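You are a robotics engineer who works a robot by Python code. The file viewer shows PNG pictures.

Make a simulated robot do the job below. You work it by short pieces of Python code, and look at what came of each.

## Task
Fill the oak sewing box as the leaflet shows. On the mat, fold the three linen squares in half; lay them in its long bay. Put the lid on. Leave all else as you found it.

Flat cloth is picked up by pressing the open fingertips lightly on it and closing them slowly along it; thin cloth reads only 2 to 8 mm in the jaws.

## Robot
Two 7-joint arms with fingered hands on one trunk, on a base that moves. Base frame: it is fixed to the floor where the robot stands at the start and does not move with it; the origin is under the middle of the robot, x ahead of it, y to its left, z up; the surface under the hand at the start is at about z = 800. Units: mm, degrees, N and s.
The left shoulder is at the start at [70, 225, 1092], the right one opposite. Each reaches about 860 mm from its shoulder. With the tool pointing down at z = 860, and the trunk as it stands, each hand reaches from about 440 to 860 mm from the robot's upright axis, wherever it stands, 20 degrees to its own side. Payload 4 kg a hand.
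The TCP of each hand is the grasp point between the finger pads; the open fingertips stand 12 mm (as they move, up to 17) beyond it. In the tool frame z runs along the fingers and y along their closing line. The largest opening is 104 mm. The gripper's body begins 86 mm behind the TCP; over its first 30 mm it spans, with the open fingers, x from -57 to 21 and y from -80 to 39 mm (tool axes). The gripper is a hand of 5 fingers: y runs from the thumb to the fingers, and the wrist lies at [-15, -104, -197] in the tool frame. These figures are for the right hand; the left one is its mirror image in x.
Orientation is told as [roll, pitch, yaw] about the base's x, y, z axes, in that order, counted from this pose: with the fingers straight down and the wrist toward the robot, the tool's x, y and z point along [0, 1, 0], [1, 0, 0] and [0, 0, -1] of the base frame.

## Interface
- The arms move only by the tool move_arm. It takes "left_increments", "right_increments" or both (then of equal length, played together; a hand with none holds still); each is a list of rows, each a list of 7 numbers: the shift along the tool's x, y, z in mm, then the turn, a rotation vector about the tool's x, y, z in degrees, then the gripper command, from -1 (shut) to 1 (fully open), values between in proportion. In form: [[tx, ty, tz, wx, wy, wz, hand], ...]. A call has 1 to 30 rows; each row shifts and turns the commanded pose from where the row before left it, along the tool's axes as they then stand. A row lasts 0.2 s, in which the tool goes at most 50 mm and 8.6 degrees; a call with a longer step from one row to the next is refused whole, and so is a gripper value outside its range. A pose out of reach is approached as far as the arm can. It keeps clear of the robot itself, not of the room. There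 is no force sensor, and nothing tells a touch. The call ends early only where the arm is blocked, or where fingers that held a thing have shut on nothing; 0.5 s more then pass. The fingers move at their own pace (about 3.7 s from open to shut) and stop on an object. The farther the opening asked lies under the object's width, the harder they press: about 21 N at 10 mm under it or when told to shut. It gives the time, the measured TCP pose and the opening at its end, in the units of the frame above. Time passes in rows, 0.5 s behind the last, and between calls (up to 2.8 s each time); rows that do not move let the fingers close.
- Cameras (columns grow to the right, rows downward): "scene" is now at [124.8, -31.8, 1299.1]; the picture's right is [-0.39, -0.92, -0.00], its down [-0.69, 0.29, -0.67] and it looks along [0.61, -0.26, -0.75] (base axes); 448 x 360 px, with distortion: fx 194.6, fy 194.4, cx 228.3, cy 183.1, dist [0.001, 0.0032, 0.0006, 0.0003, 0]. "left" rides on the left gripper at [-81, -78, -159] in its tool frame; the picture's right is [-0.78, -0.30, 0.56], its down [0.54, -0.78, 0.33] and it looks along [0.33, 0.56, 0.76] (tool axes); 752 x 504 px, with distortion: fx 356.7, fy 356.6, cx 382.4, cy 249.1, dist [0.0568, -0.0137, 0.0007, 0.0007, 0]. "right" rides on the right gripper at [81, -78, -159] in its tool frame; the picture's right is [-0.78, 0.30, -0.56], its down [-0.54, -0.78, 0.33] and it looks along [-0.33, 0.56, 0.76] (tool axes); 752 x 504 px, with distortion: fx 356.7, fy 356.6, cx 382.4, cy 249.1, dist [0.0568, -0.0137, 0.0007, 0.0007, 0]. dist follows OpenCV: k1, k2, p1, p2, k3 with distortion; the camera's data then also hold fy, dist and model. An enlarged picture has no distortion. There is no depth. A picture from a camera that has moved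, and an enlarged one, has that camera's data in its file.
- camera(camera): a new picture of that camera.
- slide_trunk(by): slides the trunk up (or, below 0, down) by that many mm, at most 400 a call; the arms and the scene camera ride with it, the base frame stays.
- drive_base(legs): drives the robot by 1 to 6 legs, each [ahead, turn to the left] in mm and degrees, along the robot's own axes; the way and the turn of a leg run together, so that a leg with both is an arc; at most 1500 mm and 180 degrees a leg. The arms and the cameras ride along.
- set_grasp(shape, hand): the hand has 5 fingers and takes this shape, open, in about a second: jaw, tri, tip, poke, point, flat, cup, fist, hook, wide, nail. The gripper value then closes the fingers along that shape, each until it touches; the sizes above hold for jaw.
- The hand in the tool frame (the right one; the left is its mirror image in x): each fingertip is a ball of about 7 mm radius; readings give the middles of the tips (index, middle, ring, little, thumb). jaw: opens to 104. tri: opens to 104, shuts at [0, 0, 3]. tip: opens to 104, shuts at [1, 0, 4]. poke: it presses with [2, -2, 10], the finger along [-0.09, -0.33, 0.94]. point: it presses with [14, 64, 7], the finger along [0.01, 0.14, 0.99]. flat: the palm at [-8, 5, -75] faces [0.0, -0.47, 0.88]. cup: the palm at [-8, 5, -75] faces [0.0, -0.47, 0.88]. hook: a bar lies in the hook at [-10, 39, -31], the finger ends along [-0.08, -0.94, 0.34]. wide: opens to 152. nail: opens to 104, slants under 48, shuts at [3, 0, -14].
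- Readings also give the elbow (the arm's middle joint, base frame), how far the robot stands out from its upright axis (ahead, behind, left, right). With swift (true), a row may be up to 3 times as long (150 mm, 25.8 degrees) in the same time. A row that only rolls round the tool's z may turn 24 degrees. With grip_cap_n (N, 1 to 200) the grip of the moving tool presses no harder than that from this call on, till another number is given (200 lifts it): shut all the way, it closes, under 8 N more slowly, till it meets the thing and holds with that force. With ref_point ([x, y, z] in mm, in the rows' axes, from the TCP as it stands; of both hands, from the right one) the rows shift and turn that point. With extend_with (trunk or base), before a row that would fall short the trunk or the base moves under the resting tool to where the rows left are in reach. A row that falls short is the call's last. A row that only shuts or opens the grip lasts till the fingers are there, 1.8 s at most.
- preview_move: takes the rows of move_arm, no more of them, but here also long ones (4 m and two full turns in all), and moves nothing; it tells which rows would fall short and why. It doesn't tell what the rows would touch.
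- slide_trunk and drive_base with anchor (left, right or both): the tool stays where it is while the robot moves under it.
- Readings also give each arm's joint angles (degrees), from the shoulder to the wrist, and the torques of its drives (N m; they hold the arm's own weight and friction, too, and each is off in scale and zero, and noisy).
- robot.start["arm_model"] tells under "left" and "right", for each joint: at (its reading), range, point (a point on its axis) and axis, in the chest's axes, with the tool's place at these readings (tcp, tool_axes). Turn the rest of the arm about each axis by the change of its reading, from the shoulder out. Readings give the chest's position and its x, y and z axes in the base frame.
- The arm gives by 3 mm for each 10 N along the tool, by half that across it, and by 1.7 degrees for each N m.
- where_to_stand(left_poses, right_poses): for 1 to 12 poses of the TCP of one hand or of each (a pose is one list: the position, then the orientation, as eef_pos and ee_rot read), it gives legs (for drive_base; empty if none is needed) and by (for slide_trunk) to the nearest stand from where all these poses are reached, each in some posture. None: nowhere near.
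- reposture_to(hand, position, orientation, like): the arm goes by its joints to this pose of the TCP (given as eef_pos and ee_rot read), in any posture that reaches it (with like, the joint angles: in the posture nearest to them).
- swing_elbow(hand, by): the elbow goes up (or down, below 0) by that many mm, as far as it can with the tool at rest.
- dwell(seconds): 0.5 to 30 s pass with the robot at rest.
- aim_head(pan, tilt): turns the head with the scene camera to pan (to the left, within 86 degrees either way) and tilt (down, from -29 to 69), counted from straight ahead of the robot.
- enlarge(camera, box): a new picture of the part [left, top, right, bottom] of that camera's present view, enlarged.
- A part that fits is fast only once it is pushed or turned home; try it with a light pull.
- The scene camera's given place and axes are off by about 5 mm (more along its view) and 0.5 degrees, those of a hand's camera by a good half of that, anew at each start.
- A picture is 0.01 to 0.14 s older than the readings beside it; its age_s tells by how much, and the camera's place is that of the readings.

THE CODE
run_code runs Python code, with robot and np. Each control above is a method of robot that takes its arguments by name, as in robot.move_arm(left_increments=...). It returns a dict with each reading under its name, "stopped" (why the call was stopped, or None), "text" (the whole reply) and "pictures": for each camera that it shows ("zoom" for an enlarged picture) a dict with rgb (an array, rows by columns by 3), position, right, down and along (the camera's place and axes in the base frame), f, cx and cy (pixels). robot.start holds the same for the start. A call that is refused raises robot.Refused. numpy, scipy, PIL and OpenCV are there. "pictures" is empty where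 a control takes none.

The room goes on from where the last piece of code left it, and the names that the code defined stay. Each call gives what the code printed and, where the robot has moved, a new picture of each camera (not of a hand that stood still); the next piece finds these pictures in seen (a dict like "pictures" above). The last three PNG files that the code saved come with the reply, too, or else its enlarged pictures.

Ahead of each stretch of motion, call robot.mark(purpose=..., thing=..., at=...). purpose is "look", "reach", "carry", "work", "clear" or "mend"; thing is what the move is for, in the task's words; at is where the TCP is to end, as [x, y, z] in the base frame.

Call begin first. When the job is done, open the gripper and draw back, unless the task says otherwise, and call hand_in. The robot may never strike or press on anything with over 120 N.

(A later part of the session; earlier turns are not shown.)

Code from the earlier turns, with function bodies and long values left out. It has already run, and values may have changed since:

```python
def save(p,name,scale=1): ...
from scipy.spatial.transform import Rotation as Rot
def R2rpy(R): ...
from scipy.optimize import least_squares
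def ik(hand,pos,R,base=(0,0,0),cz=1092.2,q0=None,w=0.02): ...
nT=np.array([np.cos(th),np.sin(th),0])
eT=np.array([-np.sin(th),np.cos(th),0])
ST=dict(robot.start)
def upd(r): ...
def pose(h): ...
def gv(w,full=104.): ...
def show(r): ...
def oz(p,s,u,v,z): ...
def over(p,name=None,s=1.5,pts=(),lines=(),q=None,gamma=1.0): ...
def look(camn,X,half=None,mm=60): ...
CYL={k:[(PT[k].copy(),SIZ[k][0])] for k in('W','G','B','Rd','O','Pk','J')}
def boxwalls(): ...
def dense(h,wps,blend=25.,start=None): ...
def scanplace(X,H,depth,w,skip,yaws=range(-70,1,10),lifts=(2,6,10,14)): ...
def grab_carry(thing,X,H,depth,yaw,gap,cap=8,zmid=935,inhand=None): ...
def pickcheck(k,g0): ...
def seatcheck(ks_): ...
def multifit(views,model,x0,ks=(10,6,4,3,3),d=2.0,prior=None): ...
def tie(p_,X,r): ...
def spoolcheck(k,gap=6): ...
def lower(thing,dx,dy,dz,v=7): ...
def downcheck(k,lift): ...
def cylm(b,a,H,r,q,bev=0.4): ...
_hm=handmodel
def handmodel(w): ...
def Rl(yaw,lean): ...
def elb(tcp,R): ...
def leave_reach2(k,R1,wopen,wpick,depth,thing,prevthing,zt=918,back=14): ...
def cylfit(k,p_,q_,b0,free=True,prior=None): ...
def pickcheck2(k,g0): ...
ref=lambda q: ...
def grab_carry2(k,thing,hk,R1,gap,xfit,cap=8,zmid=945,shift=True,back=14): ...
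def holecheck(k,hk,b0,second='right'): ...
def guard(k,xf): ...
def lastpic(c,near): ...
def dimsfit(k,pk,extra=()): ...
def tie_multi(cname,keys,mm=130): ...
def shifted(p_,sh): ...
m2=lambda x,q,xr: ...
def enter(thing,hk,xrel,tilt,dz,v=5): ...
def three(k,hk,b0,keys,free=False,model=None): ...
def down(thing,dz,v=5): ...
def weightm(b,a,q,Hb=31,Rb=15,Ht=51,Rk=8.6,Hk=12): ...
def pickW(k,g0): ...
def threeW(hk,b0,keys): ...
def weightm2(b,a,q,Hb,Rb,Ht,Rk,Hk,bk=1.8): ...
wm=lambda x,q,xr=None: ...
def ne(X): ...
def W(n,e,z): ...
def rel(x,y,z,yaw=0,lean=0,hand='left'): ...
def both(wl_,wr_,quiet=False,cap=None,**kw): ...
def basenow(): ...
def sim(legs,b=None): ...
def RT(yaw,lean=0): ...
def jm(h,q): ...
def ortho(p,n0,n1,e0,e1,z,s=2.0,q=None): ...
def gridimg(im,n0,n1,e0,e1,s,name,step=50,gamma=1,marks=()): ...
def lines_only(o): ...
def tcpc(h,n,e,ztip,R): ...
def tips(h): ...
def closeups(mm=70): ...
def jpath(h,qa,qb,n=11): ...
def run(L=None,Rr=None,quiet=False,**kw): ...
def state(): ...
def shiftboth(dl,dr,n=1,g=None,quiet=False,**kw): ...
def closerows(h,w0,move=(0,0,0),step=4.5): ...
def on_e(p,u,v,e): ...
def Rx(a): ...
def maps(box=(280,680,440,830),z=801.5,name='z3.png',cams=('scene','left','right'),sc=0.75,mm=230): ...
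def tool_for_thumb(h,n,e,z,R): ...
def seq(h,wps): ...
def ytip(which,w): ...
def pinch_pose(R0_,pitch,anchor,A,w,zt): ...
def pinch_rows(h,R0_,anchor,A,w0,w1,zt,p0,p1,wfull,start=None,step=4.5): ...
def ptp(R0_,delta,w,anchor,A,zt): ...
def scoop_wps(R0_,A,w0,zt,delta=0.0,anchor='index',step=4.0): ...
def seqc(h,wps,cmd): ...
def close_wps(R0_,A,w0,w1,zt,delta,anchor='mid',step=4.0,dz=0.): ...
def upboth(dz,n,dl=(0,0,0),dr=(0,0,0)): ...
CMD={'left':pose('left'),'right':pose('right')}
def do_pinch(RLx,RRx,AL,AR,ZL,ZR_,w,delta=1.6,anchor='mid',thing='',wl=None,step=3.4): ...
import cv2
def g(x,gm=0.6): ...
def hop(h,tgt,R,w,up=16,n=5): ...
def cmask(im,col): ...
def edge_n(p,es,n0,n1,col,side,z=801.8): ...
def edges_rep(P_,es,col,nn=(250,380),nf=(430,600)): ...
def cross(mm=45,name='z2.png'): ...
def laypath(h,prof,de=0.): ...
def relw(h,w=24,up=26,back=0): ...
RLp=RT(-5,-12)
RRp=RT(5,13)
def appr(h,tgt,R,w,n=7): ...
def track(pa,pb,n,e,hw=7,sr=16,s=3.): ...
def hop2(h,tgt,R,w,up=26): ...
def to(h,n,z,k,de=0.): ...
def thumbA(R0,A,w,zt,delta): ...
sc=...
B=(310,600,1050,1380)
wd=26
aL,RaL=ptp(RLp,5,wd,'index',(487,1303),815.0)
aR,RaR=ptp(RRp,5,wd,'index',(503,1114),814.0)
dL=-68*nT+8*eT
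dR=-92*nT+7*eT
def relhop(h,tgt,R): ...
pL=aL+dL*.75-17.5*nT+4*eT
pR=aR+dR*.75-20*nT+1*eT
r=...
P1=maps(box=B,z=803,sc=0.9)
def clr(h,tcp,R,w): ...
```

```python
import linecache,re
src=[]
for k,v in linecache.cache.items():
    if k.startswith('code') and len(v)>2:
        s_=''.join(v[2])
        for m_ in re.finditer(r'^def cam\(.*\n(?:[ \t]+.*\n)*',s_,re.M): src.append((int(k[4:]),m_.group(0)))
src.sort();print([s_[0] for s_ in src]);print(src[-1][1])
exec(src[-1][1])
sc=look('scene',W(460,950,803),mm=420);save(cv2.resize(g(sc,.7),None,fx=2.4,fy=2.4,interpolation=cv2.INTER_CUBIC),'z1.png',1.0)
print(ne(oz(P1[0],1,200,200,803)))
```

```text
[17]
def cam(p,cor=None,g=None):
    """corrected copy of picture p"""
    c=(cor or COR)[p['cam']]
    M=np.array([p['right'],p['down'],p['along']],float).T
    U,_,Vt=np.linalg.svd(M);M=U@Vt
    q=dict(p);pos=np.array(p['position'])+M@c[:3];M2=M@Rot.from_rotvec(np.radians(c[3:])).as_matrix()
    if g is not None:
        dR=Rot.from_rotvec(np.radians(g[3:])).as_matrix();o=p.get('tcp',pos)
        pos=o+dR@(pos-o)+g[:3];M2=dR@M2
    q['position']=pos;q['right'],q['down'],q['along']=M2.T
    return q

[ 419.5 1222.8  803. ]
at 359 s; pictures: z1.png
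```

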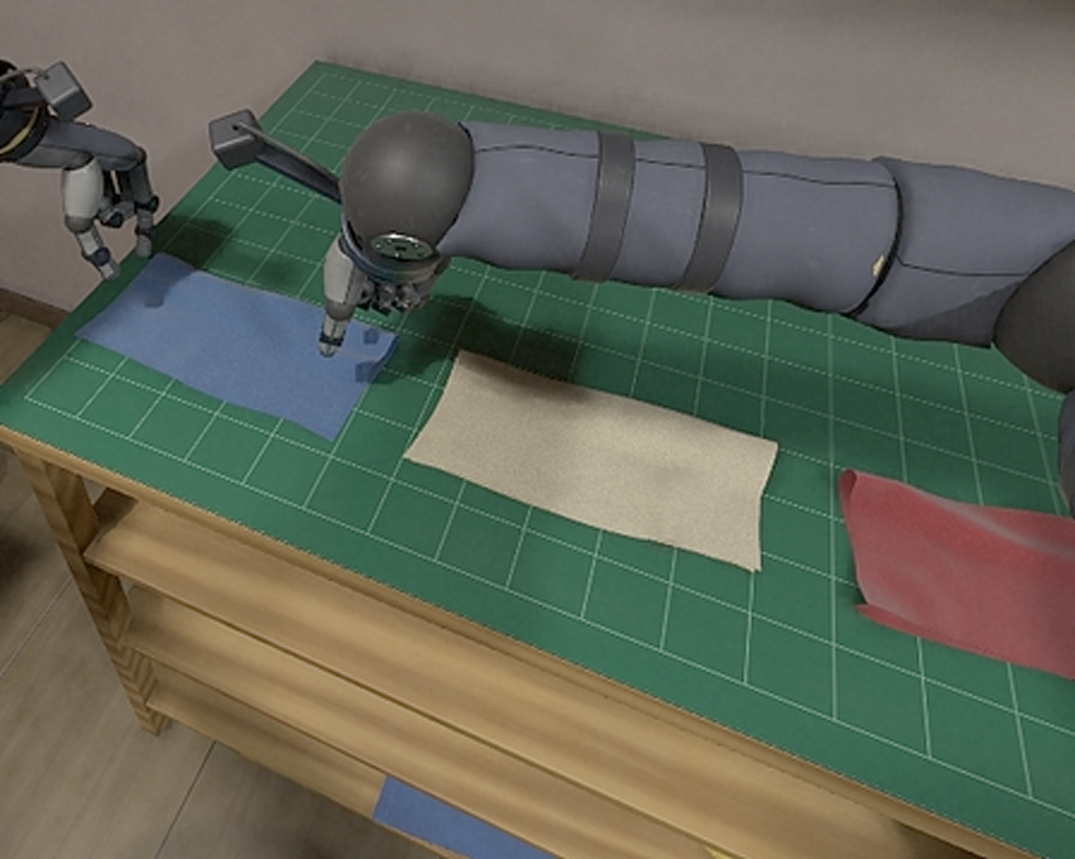

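```python
for k,L_ in CYL.items(): print(k,[(ne(t_).round(0).tolist(),round(r_,1)) for t_,r_ in L_])
def clr2(h,tcp,R,w):
    S=handmodel(w).astype(float).copy()
    if h=='right': S[:,0]*=-1
    Cn=tcp+S[:,:3]@R.T;r=S[:,3];best=(99,)
    for k,L_ in CYL.items():
        for top,rad in L_:
            d=np.hypot(np.maximum(np.linalg.norm(Cn[:,:2]-top[:2],axis=1)-rad,0),np.maximum(Cn[:,2]-top[2],0))-r
            if d.min()<best[0]: best=(round(float(d.min()),1),k,int(d.argmin()))
    return best,[c_ for c_ in clr(h,tcp,R,w) if c_[0]!='items' and c_[1]<30]
RLb=RT(-18,-3);RRb=RT(18,3);HALF=82;EC=-328
for n in (530,540,546):
    print(n,clr2('left',W(n,EC+HALF,826),RLb,20),clr2('right',W(n,EC-HALF,826),RRb,20))
qL=ST['left_joint angles'];qR=ST['right_joint angles']
for bn,be,hd in ((-35,-50,-25),(-35,-80,-22),(-10,-60,-27)):
    b_=W(bn,be,0);base=(b_[0],b_[1],9.7+hd);print('stand',bn,be,hd)
    for n,z in((440,1005),(440,915),(540,826)):
        ql,e1_=ik('left',W(n,EC+HALF,z),RLb,base,1091,q0=[75,28,-78,112,48,-95,100]);qr,e2_=ik('right',W(n,EC-HALF,z),RRb,base,1091,q0=[72,40,-65,85,82,-65,10])
        print('  ',n,z,ql.round(0).tolist(),round(e1_,1),qr.round(0).tolist(),round(e2_,1))
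```

```text
W [([672.0, -272.0, 860.0], 14.5)]
G [([673.0, -440.0, 860.0], 14.5)]
B [([673.0, -328.0, 860.0], 14.5)]
Rd [([672.0, -216.0, 860.0], 14.5)]
O [([618.0, -280.0, 857.0], 12.5)]
Pk [([618.0, -330.0, 862.0], 9.6)]
J [([618.0, -220.0, 859.0], 20)]
W1 [([618.0, -441.0, 861.0], 9), ([618.0, -441.0, 840.0], 14.8)]
W2 [([892.0, 262.0, 856.0], 9), ([892.0, 262.0, 834.0], 14.8)]
Y [([673.0, -384.0, 860.0], 14.5)]
530 ((23.7, 'J', 16), [('leftw', 11, 17), ('div', 16, 2)]) ((35.6, 'W1', 16), [('rightw', 11, 17), ('div', 16, 2)])
540 ((14.0, 'J', 16), [('leftw', 11, 17), ('div', 7, 2)]) ((25.9, 'W1', 16), [('rightw', 11, 17), ('div', 7, 2)])
546 ((8.2, 'J', 16), [('leftw', 11, 17), ('div', 1, 2)]) ((20.2, 'W1', 16), [('rightw', 11, 17), ('div', 1, 2)])
stand -35 -50 -25
   440 1005 [92.0, 22.0, -72.0, 110.0, 59.0, -105.0, 86.0] 0.0 [85.0, 40.0, -63.0, 94.0, 84.0, -77.0, 9.0] 0.0
   440 915 [83.0, 24.0, -79.0, 113.0, 50.0, -99.0, 90.0] 0.0 [75.0, 43.0, -66.0, 97.0, 78.0, -68.0, 9.0] 0.0
   540 826 [76.0, 27.0, -84.0, 96.0, 42.0, -80.0, 79.0] 0.0 [72.0, 26.0, -70.0, 69.0, 76.0, -58.0, -4.0] 0.0
stand -35 -80 -22
   440 1005 [91.0, 23.0, -71.0, 112.0, 60.0, -104.0, 85.0] 0.0 [84.0, 43.0, -62.0, 99.0, 83.0, -78.0, 16.0] 0.0
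   440 915 [83.0, 25.0, -79.0, 116.0, 50.0, -98.0, 89.0] 0.0 [74.0, 45.0, -66.0, 103.0, 75.0, -69.0, 16.0] 0.0
   540 826 [76.0, 28.0, -84.0, 98.0, 43.0, -79.0, 78.0] 0.0 [71.0, 30.0, -70.0, 76.0, 73.0, -58.0, 3.0] 0.0
stand -10 -60 -27
   440 1005 [91.0, 24.0, -71.0, 116.0, 61.0, -109.0, 91.0] 0.0 [84.0, 40.0, -63.0, 98.0, 84.0, -77.0, 12.0] 0.0
   440 915 [83.0, 26.0, -78.0, 120.0, 50.0, -103.0, 95.0] 0.0 [75.0, 43.0, -66.0, 102.0, 77.0, -68.0, 12.0] 0.0
   540 826 [75.0, 32.0, -84.0, 104.0, 41.0, -83.0, 84.0] 0.0 [71.0, 27.0, -71.0, 75.0, 74.0, -58.0, -0.0] 0.0
at 359 s; pictures: none, as the robot has not moved
```

```python
def crease_plan(ncL,ncR,ec,yaw=0.,back=31,w=36,delta=1.8,ZL=811.0,ZR=810.2,eL=None,eR=None):
    RL_=RT(yaw-18,-3);RR_=RT(yaw+18,3)
    TL=(ncL-back,(ec+HALF if eL is None else eL)+2.2);TR=(ncR-back,(ec-HALF if eR is None else eR)-2.2)
    return dict(RL=RL_,RR=RR_,TL=TL,TR=TR,w=w,delta=delta,ZL=ZL,ZR=ZR,L=ptp(RL_,delta,w,'thumb',TL,ZL),R=ptp(RR_,delta,w,'thumb',TR,ZR))
cp=crease_plan(508,506.5,1216.5,yaw=-0.5)
def appr2(tgt,R,w,n): return [(tgt+[0,0,32],R,n,gv(w)),(tgt+[0,0,11],R,2),(tgt,R,3)]
robot.mark(purpose="reach", thing="blue linen square, crease", at=cp['L'][0].tolist())
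r=run(seqc('left',appr2(*cp['L'],cp['w'],5),CMD['left']),seqc('right',appr2(*cp['R'],cp['w'],5),CMD['right']));state()
P0=maps(box=B,z=803,sc=0.9);cr=cross(55)
```

```text
t 361.9 stopped=None
 left [276.9, 1357.4, 813.5] [-2.9, 1.7, -8.7] w=36.7 q=[74.6, 27.6, -75.3, 63.2, 83.6, -55.9, -10.7] elbow=[-126.0, 1376.1, 1016.0]
 right [302.2, 1207.8, 812.5] [3.1, 1.8, 27.2] w=33.5 q=[84.2, 18.1, -96.0, 85.3, 50.2, -72.1, 84.0] elbow=[271.0, 836.0, 1057.0]
 base [-224.1, 873.5, 33.9] chest [-224.1, 874.2, 1091.5]
left tips [[524.9, 1283.2, 808.6], [476.8, 1300.2, 812.0]] w 36.7 tq [16.74, -0.39, 5.1, 0.23]
right tips [[524.9, 1147.4, 807.5], [477.0, 1131.5, 810.2]] w 33.5 tq [15.97, 0.21, 3.67, 0.79]
at 362 s; pictures: scene, right, left, z3.png, z2.png
```

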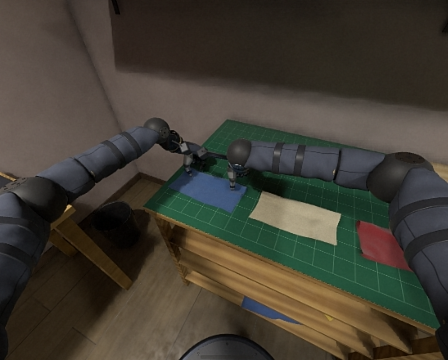

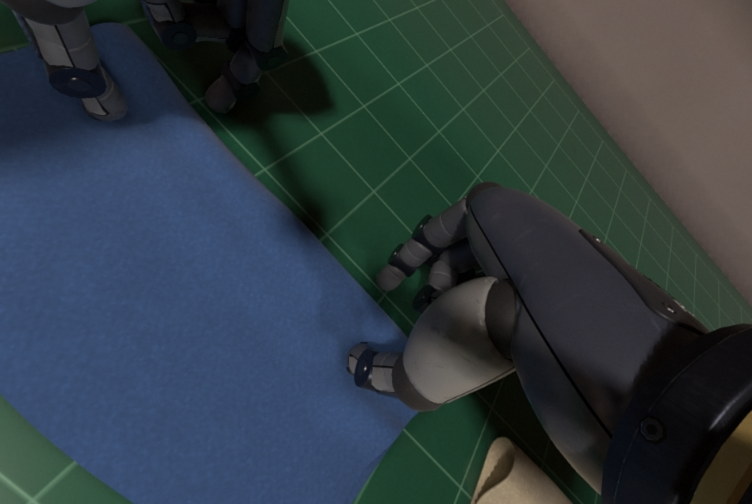

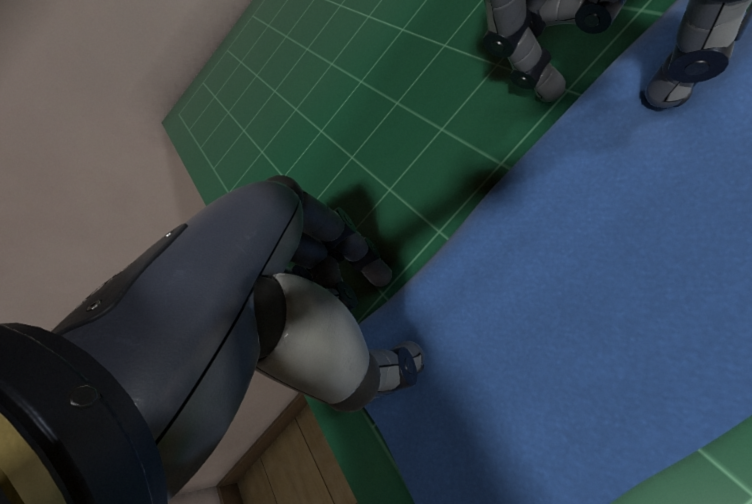

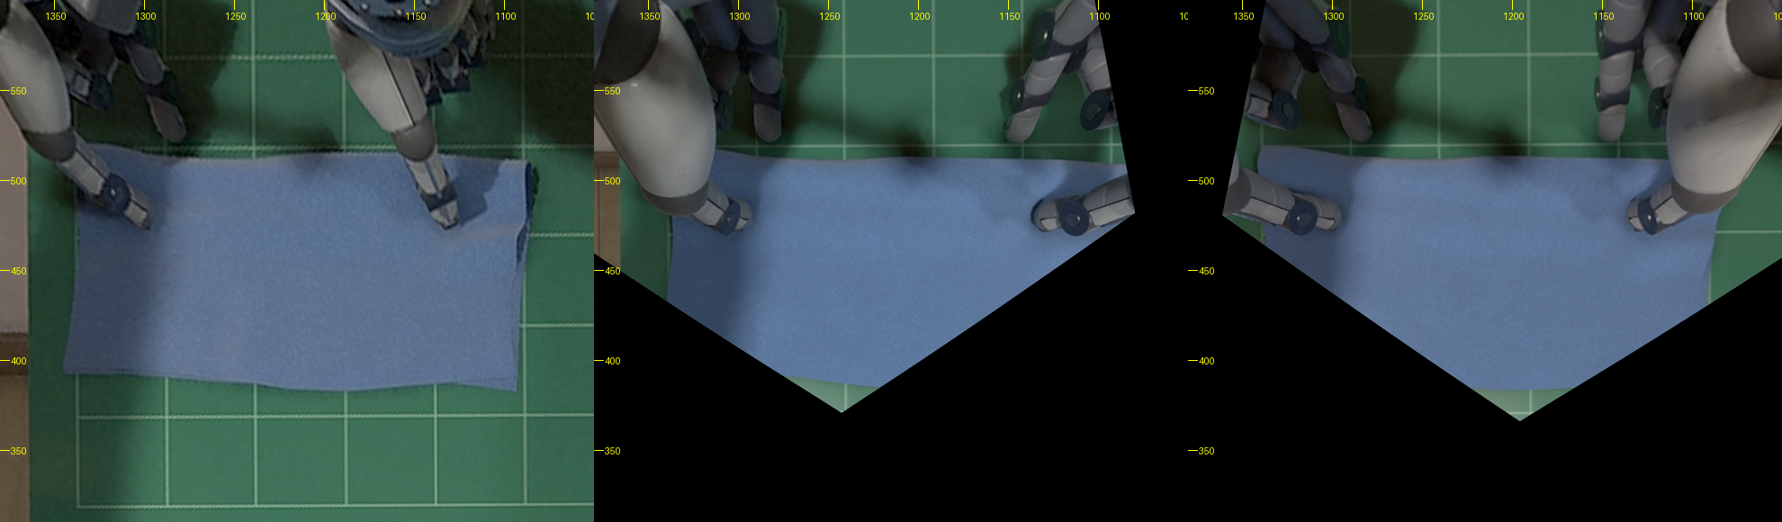

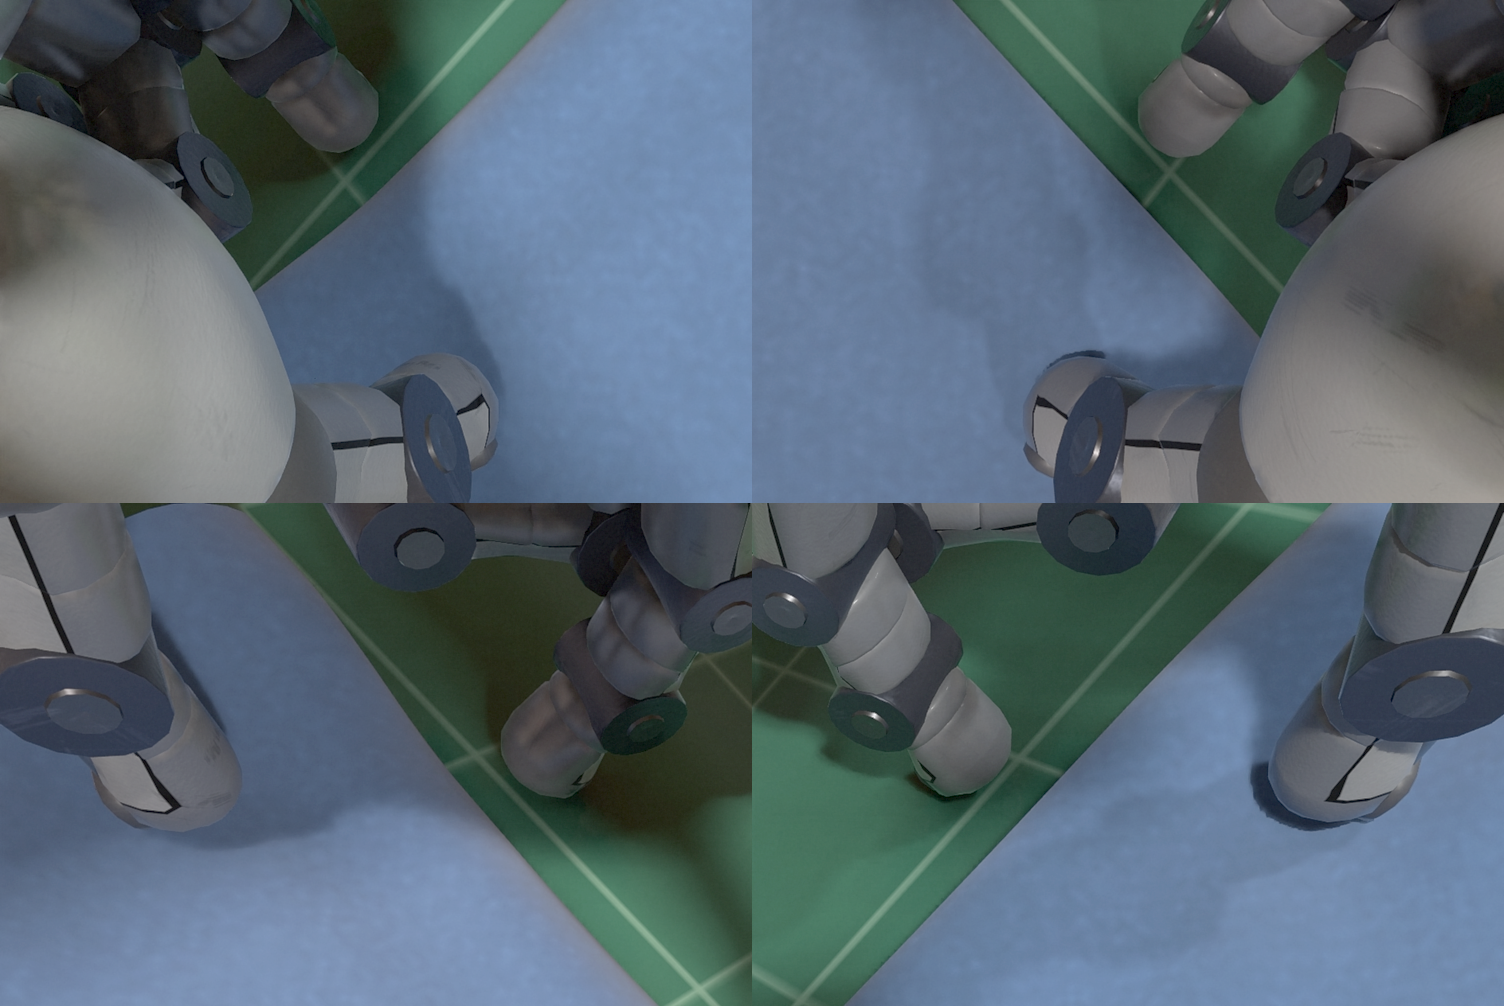

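```python
def crease_close(cp,w0,w1,delta=0.9,step=3.1,dz=-0.4):
    wl=close_wps(cp['RL'],cp['TL'],w0,w1,cp['ZL']+dz,delta,'thumb',step);wr=close_wps(cp['RR'],cp['TR'],w0,w1,cp['ZR']+dz,delta,'thumb',step)
    r=run(seqc('left',wl,CMD['left']),seqc('right',wr,CMD['right']));state()
    if r['stopped']: CMD['left']=pose('left');CMD['right']=pose('right')
    return r
robot.mark(purpose="work", thing="blue linen square: pinch the crease", at=cp['L'][0].tolist())
r=crease_close(cp,36,15)
P1=maps(box=B,z=803,sc=0.9);cr=cross(55)
```

```text
t 363.8 stopped=None
 left [267.1, 1358.1, 811.7] [-2.9, 1.5, -8.7] w=15.4 q=[74.6, 29.9, -76.6, 66.3, 84.1, -55.0, -9.6] elbow=[-137.0, 1383.0, 1017.0]
 right [292.8, 1202.8, 810.7] [3.2, 1.7, 27.2] w=10.5 q=[84.8, 18.7, -97.1, 88.0, 49.9, -72.6, 86.3] elbow=[272.0, 833.0, 1060.0]
 base [-224.1, 873.5, 33.9] chest [-223.7, 874.2, 1091.3]
left tips [[500.8, 1289.3, 808.8], [485.6, 1294.5, 811.2]] w 15.4 tq [17.5, 1.26, 5.53, -1.2]
right tips [[498.7, 1139.3, 807.4], [483.7, 1134.8, 809.9]] w 10.5 tq [17.05, 0.5, 3.78, 0.69]
at 364 s; pictures: scene, right, left, z3.png, z2.png
```

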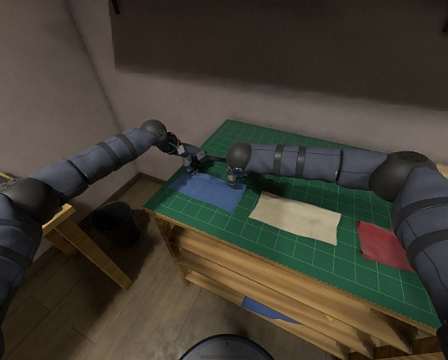

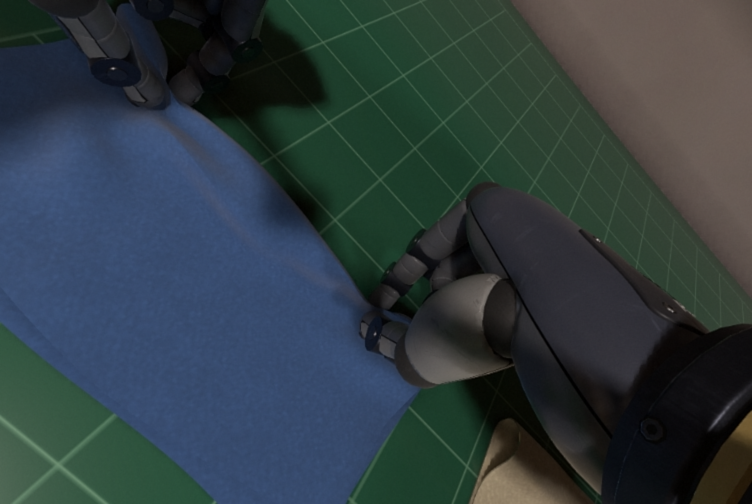

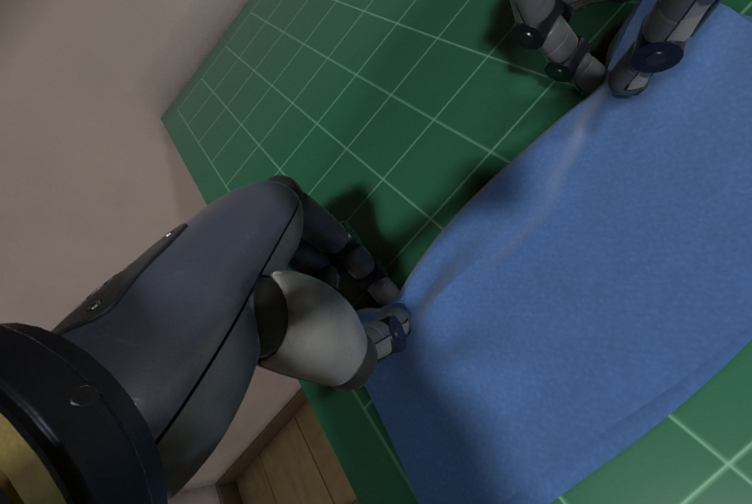

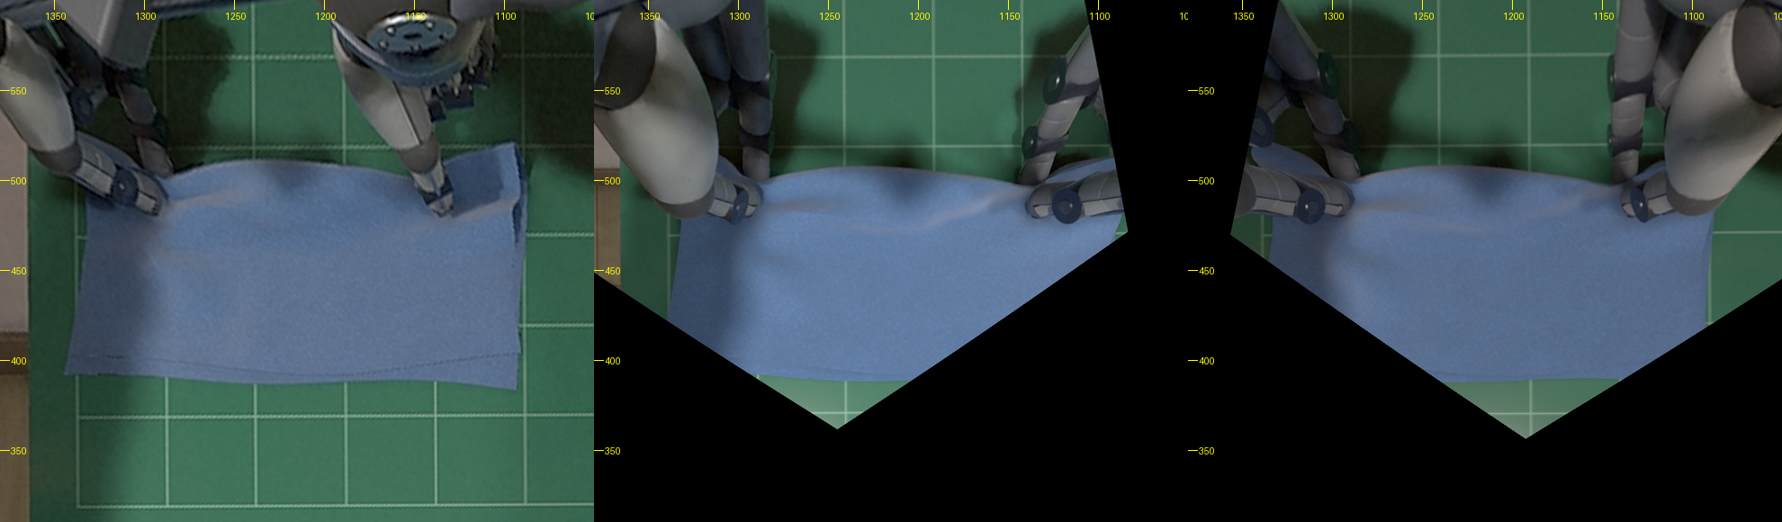

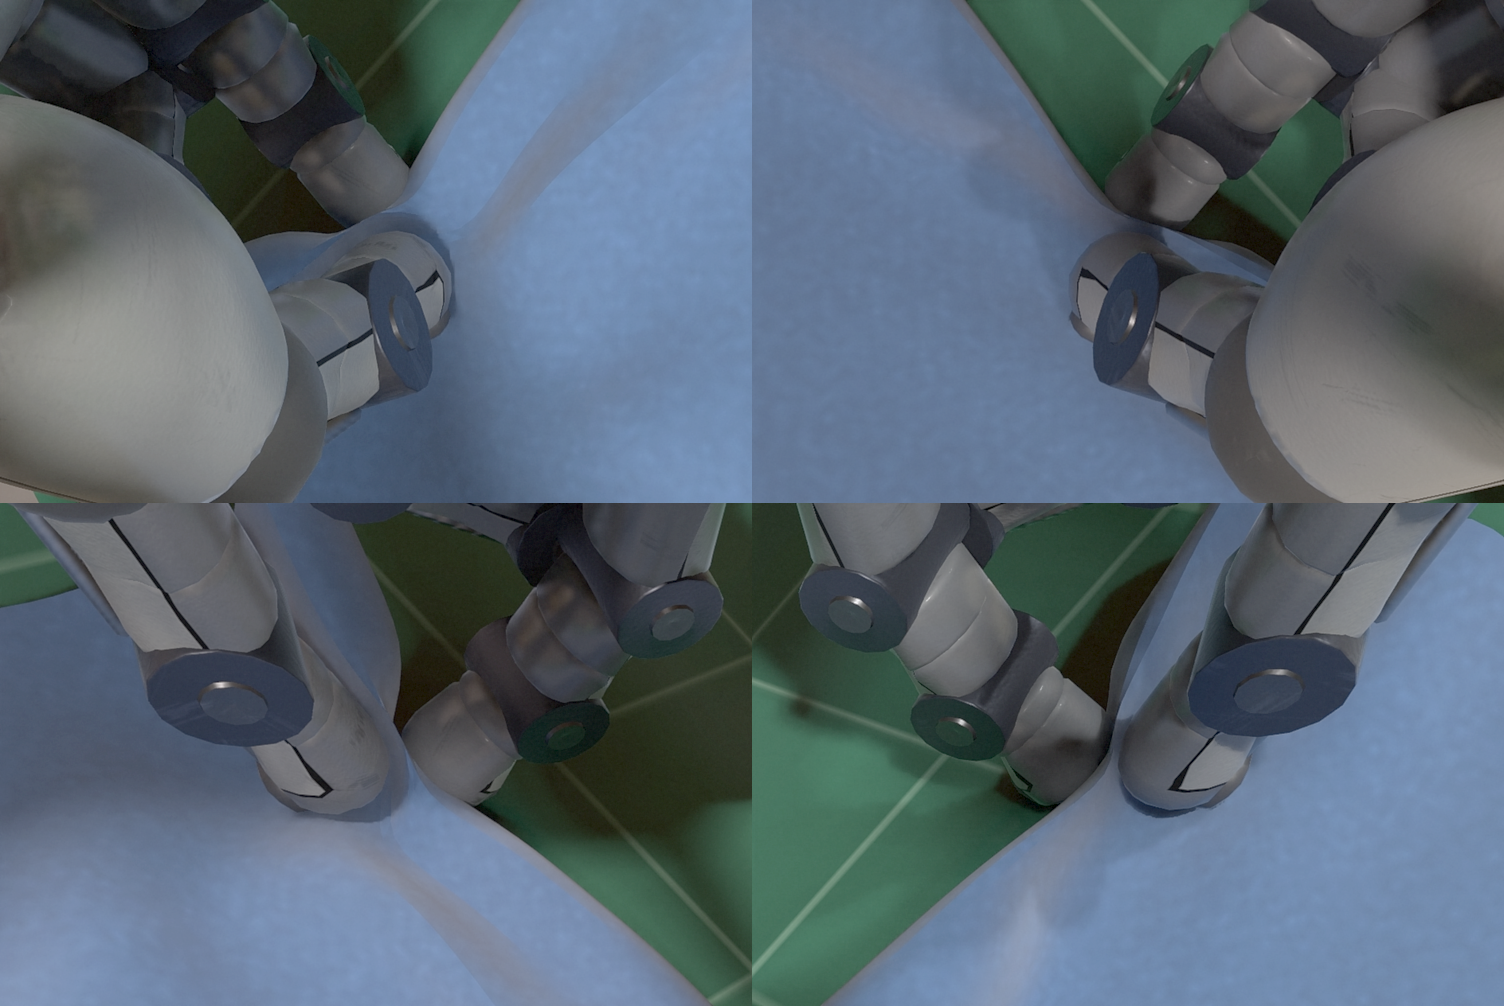

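```python
def shut_lift(thing,up=28):
    r=run(seqc('left',[(*CMD['left'],1,-1),(*CMD['left'],1,-1)],CMD['left']),seqc('right',[(*CMD['right'],1,-1),(*CMD['right'],1,-1)],CMD['right']),quiet=True)
    if r['stopped']: print(r['stopped']);CMD['left']=pose('left');CMD['right']=pose('right')
    robot.mark(purpose="carry", thing=thing, at=W(540,EC+HALF,826).tolist())
    r=upboth(up,5);state()
    if r['stopped']: CMD['left']=pose('left');CMD['right']=pose('right')
shut_lift("blue linen square to the long bay")
cr=cross(60)
STAND=(-40,-70,-23)
def to_now(p,R,stand=STAND):
    """the pose that, carried by the base from here to the stand, becomes (p,R)"""
    b=W(stand[0],stand[1],0);x,y,h=basenow();Rz=Rot.from_euler('z',h-(9.7+stand[2]),degrees=True).as_matrix()
    return Rz@(p-b)+[x,y,0],Rz@R
for h,e_,R_ in (('left',EC+HALF,RLb),('right',EC-HALF,RRb)):
    p_,R2=to_now(W(442,e_,1003),R_);print(ne(p_).round(0),R2rpy(R2),ne(CMD[h][0]).round(1))
```

```text
t 366.3 stopped=None
 left [266.1, 1359.6, 838.4] [-2.9, 1.6, -8.7] w=8.1 q=[76.7, 30.5, -75.6, 67.5, 84.4, -57.8, -8.5] elbow=[-138.0, 1386.0, 1029.0]
 right [292.5, 1203.2, 838.1] [3.2, 1.8, 27.2] w=7.0 q=[86.9, 19.1, -95.2, 89.1, 52.2, -74.9, 84.9] elbow=[274.0, 832.0, 1072.0]
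 base [-224.1, 873.5, 33.9] chest [-223.5, 874.6, 1091.2]
left tips [[499.9, 1290.9, 835.7], [486.5, 1295.5, 837.3]] w 8.1 tq [18.87, -0.15, 6.7, -0.52]
right tips [[498.1, 1141.1, 835.1], [485.0, 1135.8, 836.5]] w 7.0 tq [17.37, 0.48, 4.44, 0.56]
[ 383. 1135. 1003.] [-3.   0.  39.1] [ 491.2 1296.1  838.6]
[ 504. 1024. 1003.] [ 3.   0.  75.1] [ 489.7 1136.6  837.8]
at 368 s; pictures: scene, right, left, z2.png
```

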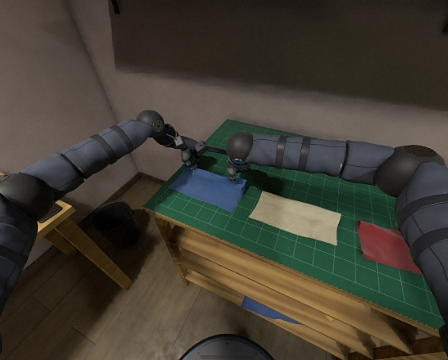

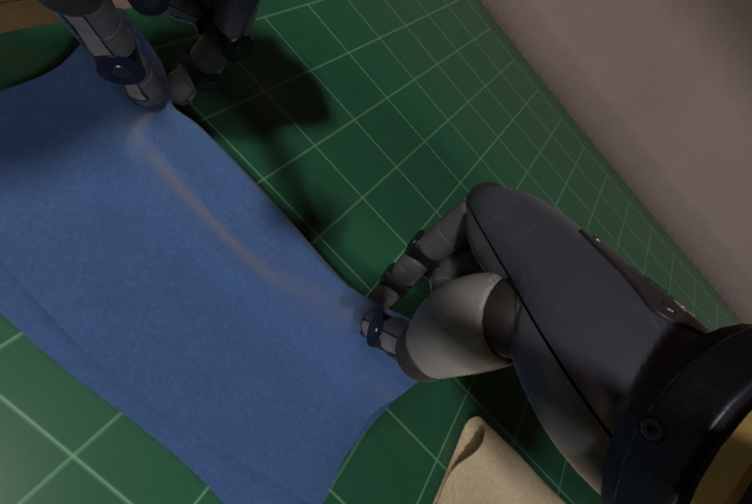

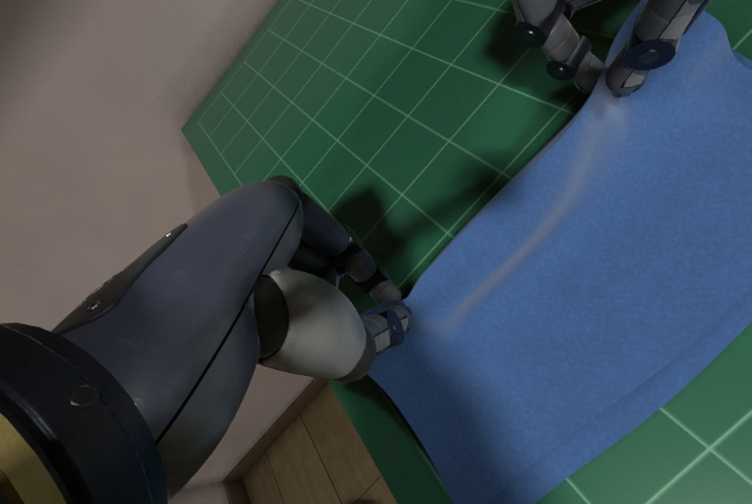

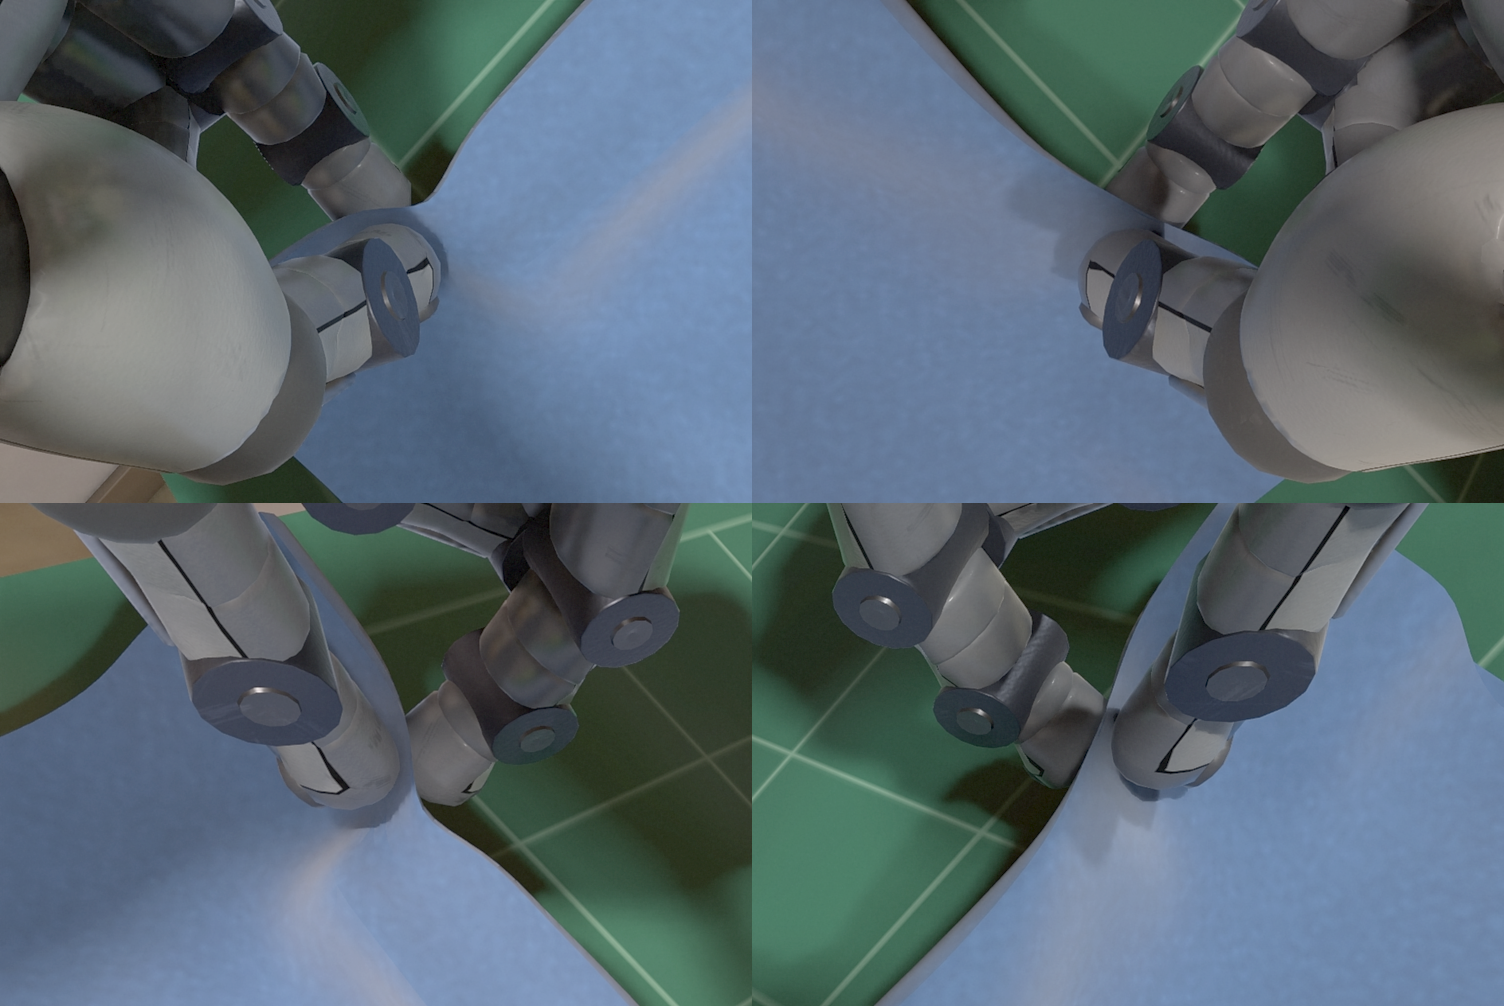

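```python
def Rz_(a): return Rot.from_euler('z',a,degrees=True).as_matrix()
def pair_now():
    pl_,pr_=CMD['left'][0],CMD['right'][0];c=(pl_+pr_)/2;d=pl_-pr_
    return c,np.degrees(np.arctan2(-(d@nT),d@eT))
def pair_rows(wps,spread=0.):
    """wps: (centre xyz, yaw to the table, rows); both hands move as one body"""
    c0,y0=pair_now();loc={h:(Rz_(-9.7-y0)@(CMD[h][0]-c0),Rz_(-9.7-y0)@CMD[h][1]) for h in('left','right')}
    out={'left':[],'right':[]};N=sum(w_[2] for w_ in wps);k=0
    for c1,y1,n in wps:
        for i in range(1,n+1):
            k+=1;c=c0+(np.array(c1)-c0)*i/n;y=y0+(y1-y0)*i/n
            for h,sg in(('left',1),('right',-1)): out[h].append((c+Rz_(9.7+y)@(loc[h][0]+[0,sg*spread*k/N/2,0]),Rz_(9.7+y)@loc[h][1],1))
        c0,y0=np.array(c1),y1
    return out
def pair_go(wps,spread=0.,quiet=False):
    o=pair_rows(wps,spread);keepc=dict(CMD)
    try: r=run(seqc('left',o['left'],CMD['left']),seqc('right',o['right'],CMD['right']),quiet)
    except RuntimeError: CMD.update(keepc);raise
    if r['stopped']: CMD['left']=pose('left');CMD['right']=pose('right')
    return r
def carry_target(n=445,z=1003):
    p_,R2=to_now(W(n,EC,z),RT(0,0));return p_,basenow()[2]-9.7-STAND[2]
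c0,y0=pair_now();cN=ne(c0);ct,yt=carry_target();print(cN,y0,ne(ct),yt)
mid=W(cN[0]-45,cN[1]-4,925)
r=pair_go([(W(cN[0]-22,cN[1],885),y0,3),(mid,y0+2,3),((mid*.7+ct*.3)*[1,1,0]+[0,0,968],y0+(yt-y0)*.3,4),(ct,yt,9)],spread=3);state()
sc=look('scene',pair_now()[0]-[0,0,60],mm=190);save(cv2.resize(g(sc,.7),None,fx=2,fy=2,interpolation=cv2.INTER_CUBIC),'z1.png',1.0)
```

```text
[ 490.4 1216.4  838.2] -0.5109208408618071 [ 445.3 1082.  1003. ] 47.38891954380708
t 371.9 stopped=None
 left [189.0, 1185.1, 1003.3] [-3.0, 1.6, 38.9] w=8.1 q=[98.4, 24.5, -79.1, 108.7, 66.3, -97.2, 86.1] elbow=[-106.0, 1369.0, 1139.0]
 right [326.0, 1098.1, 1002.5] [3.1, 1.5, 74.9] w=6.8 q=[96.5, 42.6, -79.5, 94.1, 91.2, -69.0, 13.2] elbow=[288.0, 697.0, 1122.0]
 base [-224.1, 873.5, 33.9] chest [-223.5, 874.9, 1089.8]
left tips [[395.0, 1139.6, 1000.6], [381.3, 1134.5, 1002.2]] w 8.1 tq [15.28, -0.4, 6.56, -3.42]
right tips [[507.9, 1035.6, 999.5], [503.0, 1022.4, 1000.9]] w 6.8 tq [15.9, 0.61, 5.05, -0.59]
at 373 s; pictures: scene, right, left, z1.png
```

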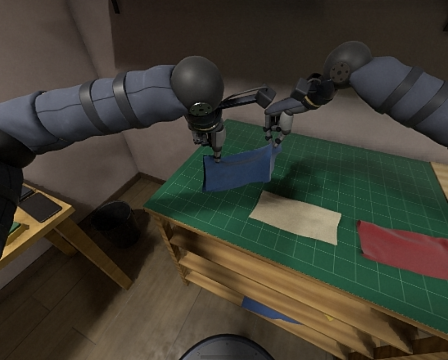

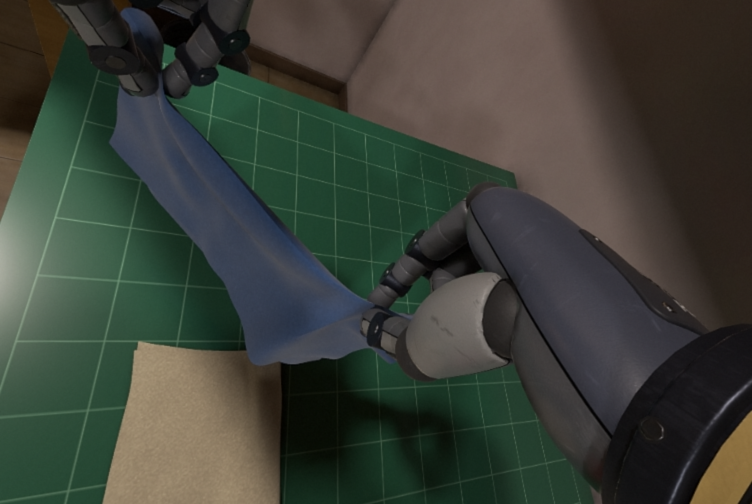

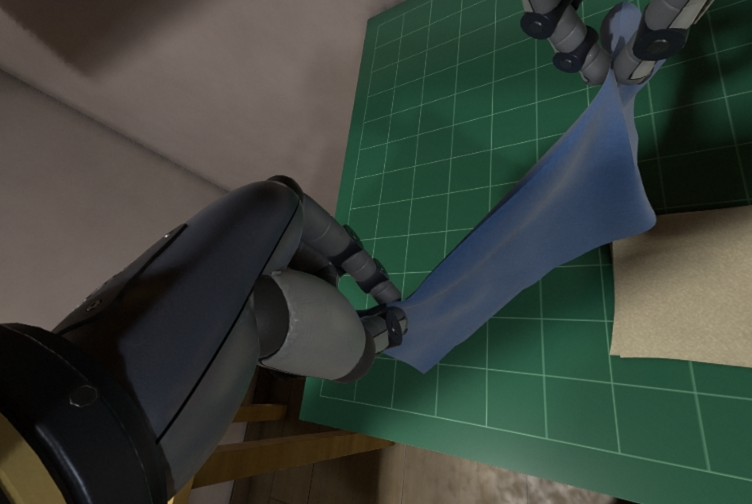

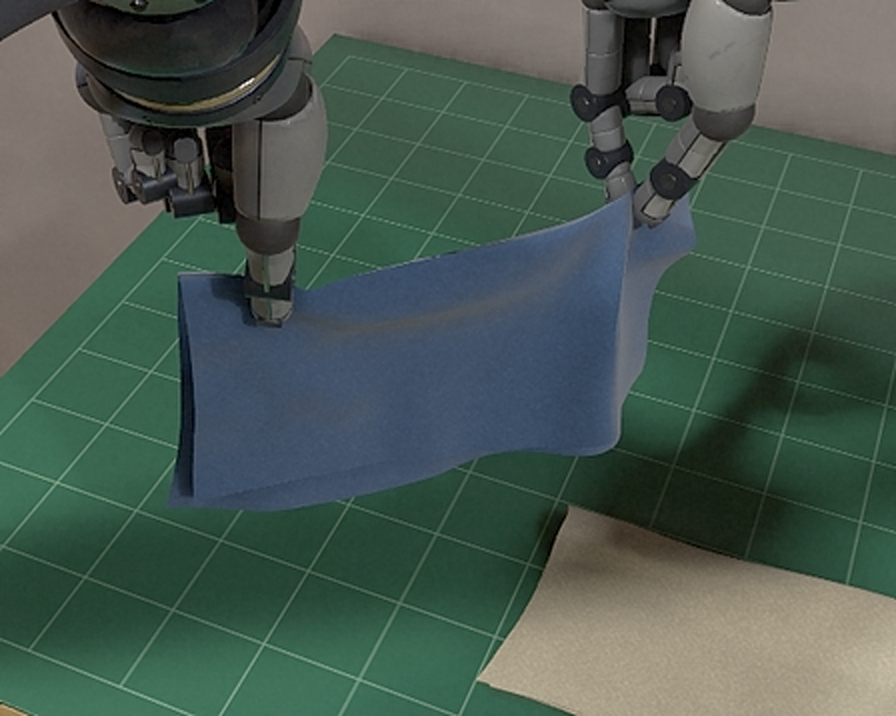

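```python
def solve_legs(stand,A):
    def f(x):
        (bx,by,bh),_=sim([[0,x[0]],[x[1],0],[A,x[2]]]);q=ne([bx,by,0]);return [q[0]-stand[0],q[1]-stand[1],(bh-9.7-stand[2])*5]
    h0=basenow()[2]-9.7;s=least_squares(f,[-95-h0,700,70]);x=s.x
    return [[0,round(x[0],1)],[round(x[1]),0],[A,round(x[2],1)]]
def sweep(legs):
    b0=basenow();pts={}
    for h in('left','right'):
        p,R=pose(h);pts[h+' tcp']=p;pts[h+' elbow']=np.array(ST[h+'_elbow']);pts[h+' knuckle']=p+R@[0,45,-60]
    loc={k:Rz_(-b0[2])@(v-[b0[0],b0[1],0]) for k,v in pts.items()};T={k:[] for k in loc};T['base']=[];b=b0
    for d,t in legs:
        for i in range(20):
            b,_=sim([[d/20,t/20]],b);T['base'].append(ne([b[0],b[1],0]))
            for k,v in loc.items(): T[k].append(ne(Rz_(b[2])@v+[b[0],b[1],0]))
    for k,v in T.items():
        v=np.array(v);i=v[:,1].argmin();print(k,'n %.0f..%.0f'%(v[:,0].min(),v[:,0].max()),'e min %.0f at n %.0f'%(v[i,1],v[i,0]),'e max %.0f'%v[:,1].max(),'z %.0f'%v[0,2])
legs=solve_legs(STAND,230);print(legs,sim(legs)[1]);sweep(legs)
```

```text
[[0, np.float64(-120.0)], [789, 0], [230, np.float64(72.6)]] [(-73.0, 900.0, -95.6), (-150.0, 115.0, -95.6), (-40.0, -70.0, -23.0)]
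left tcp n -175..444 e min -441 at n 25 e max 1087 z 1003
left elbow n 155..438 e min -291 at n 155 e max 1344 z 1139
left knuckle n -172..489 e min -484 at n 44 e max 1108 z 1062
right tcp n -329..520 e min -558 at n 23 e max 966 z 1002
right elbow n -614..371 e min -598 at n 44 e max 620 z 1122
right knuckle n -305..551 e min -580 at n 22 e max 1005 z 1061
base n -151..-40 e min -70 at n -40 e max 900 z 0
at 373 s; pictures: none, as the robot has not moved
```

```python
r=robot.drive_base(legs=[[float(a_),float(b_)] for a_,b_ in legs]);upd(r);show(r);state()
CMD['left']=pose('left');CMD['right']=pose('right')
c0,y0=pair_now();print(ne(c0),y0,ne(np.array(basenow())*[1,1,0]),basenow()[2]-9.7)
def boxlines():
    return [np.array([W(n,e,z) for n,e in((413,-183),(579,-183),(579,-473),(413,-473),(413,-183))]) for z in(808.9,)]+[np.array([W(n,e,869.6) for n,e in((406,-175.6),(710,-175.6),(710,-480.4),(406,-480.4),(406,-175.6))])]
def dens(Ls): return [np.vstack([np.linspace(L_[i],L_[i+1],12) for i in range(len(L_)-1)]) for L_ in Ls]
sc=look('scene',W(500,-328,880),mm=260);over(sc,'z1.png',2.2,lines=dens(boxlines()),gamma=.7)
```

```text
t 386.5 stopped=None
 left [495.2, -174.5, 1003.3] [-3.0, 1.7, -8.0] w=8.1 q=[98.3, 24.4, -78.9, 108.7, 66.4, -97.3, 86.0] elbow=[428.0, 167.0, 1137.9]
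 right [525.6, -334.0, 1003.1] [3.1, 1.4, 28.4] w=6.5 q=[96.3, 42.6, -79.2, 94.0, 91.4, -69.2, 12.8] elbow=[207.0, -581.0, 1122.0]
 base [-13.3, -85.7, -12.6] chest [-12.7, -85.7, 1089.8]
left tips [[467.3, -259.8, 1000.6], [452.8, -253.0, 1003.0]] w 8.1 tq [15.98, -0.22, 6.71, -2.88]
right tips [[467.3, -412.8, 1000.3], [456.2, -420.2, 1001.1]] w 6.5 tq [15.71, 0.21, 5.02, -0.76]
[ 460.3 -336.6 1003.2] 1.0909004752961224 [-27.  -82.3  -0. ] -22.438237529348065
at 387 s; pictures: scene, right, left, z1.png
```

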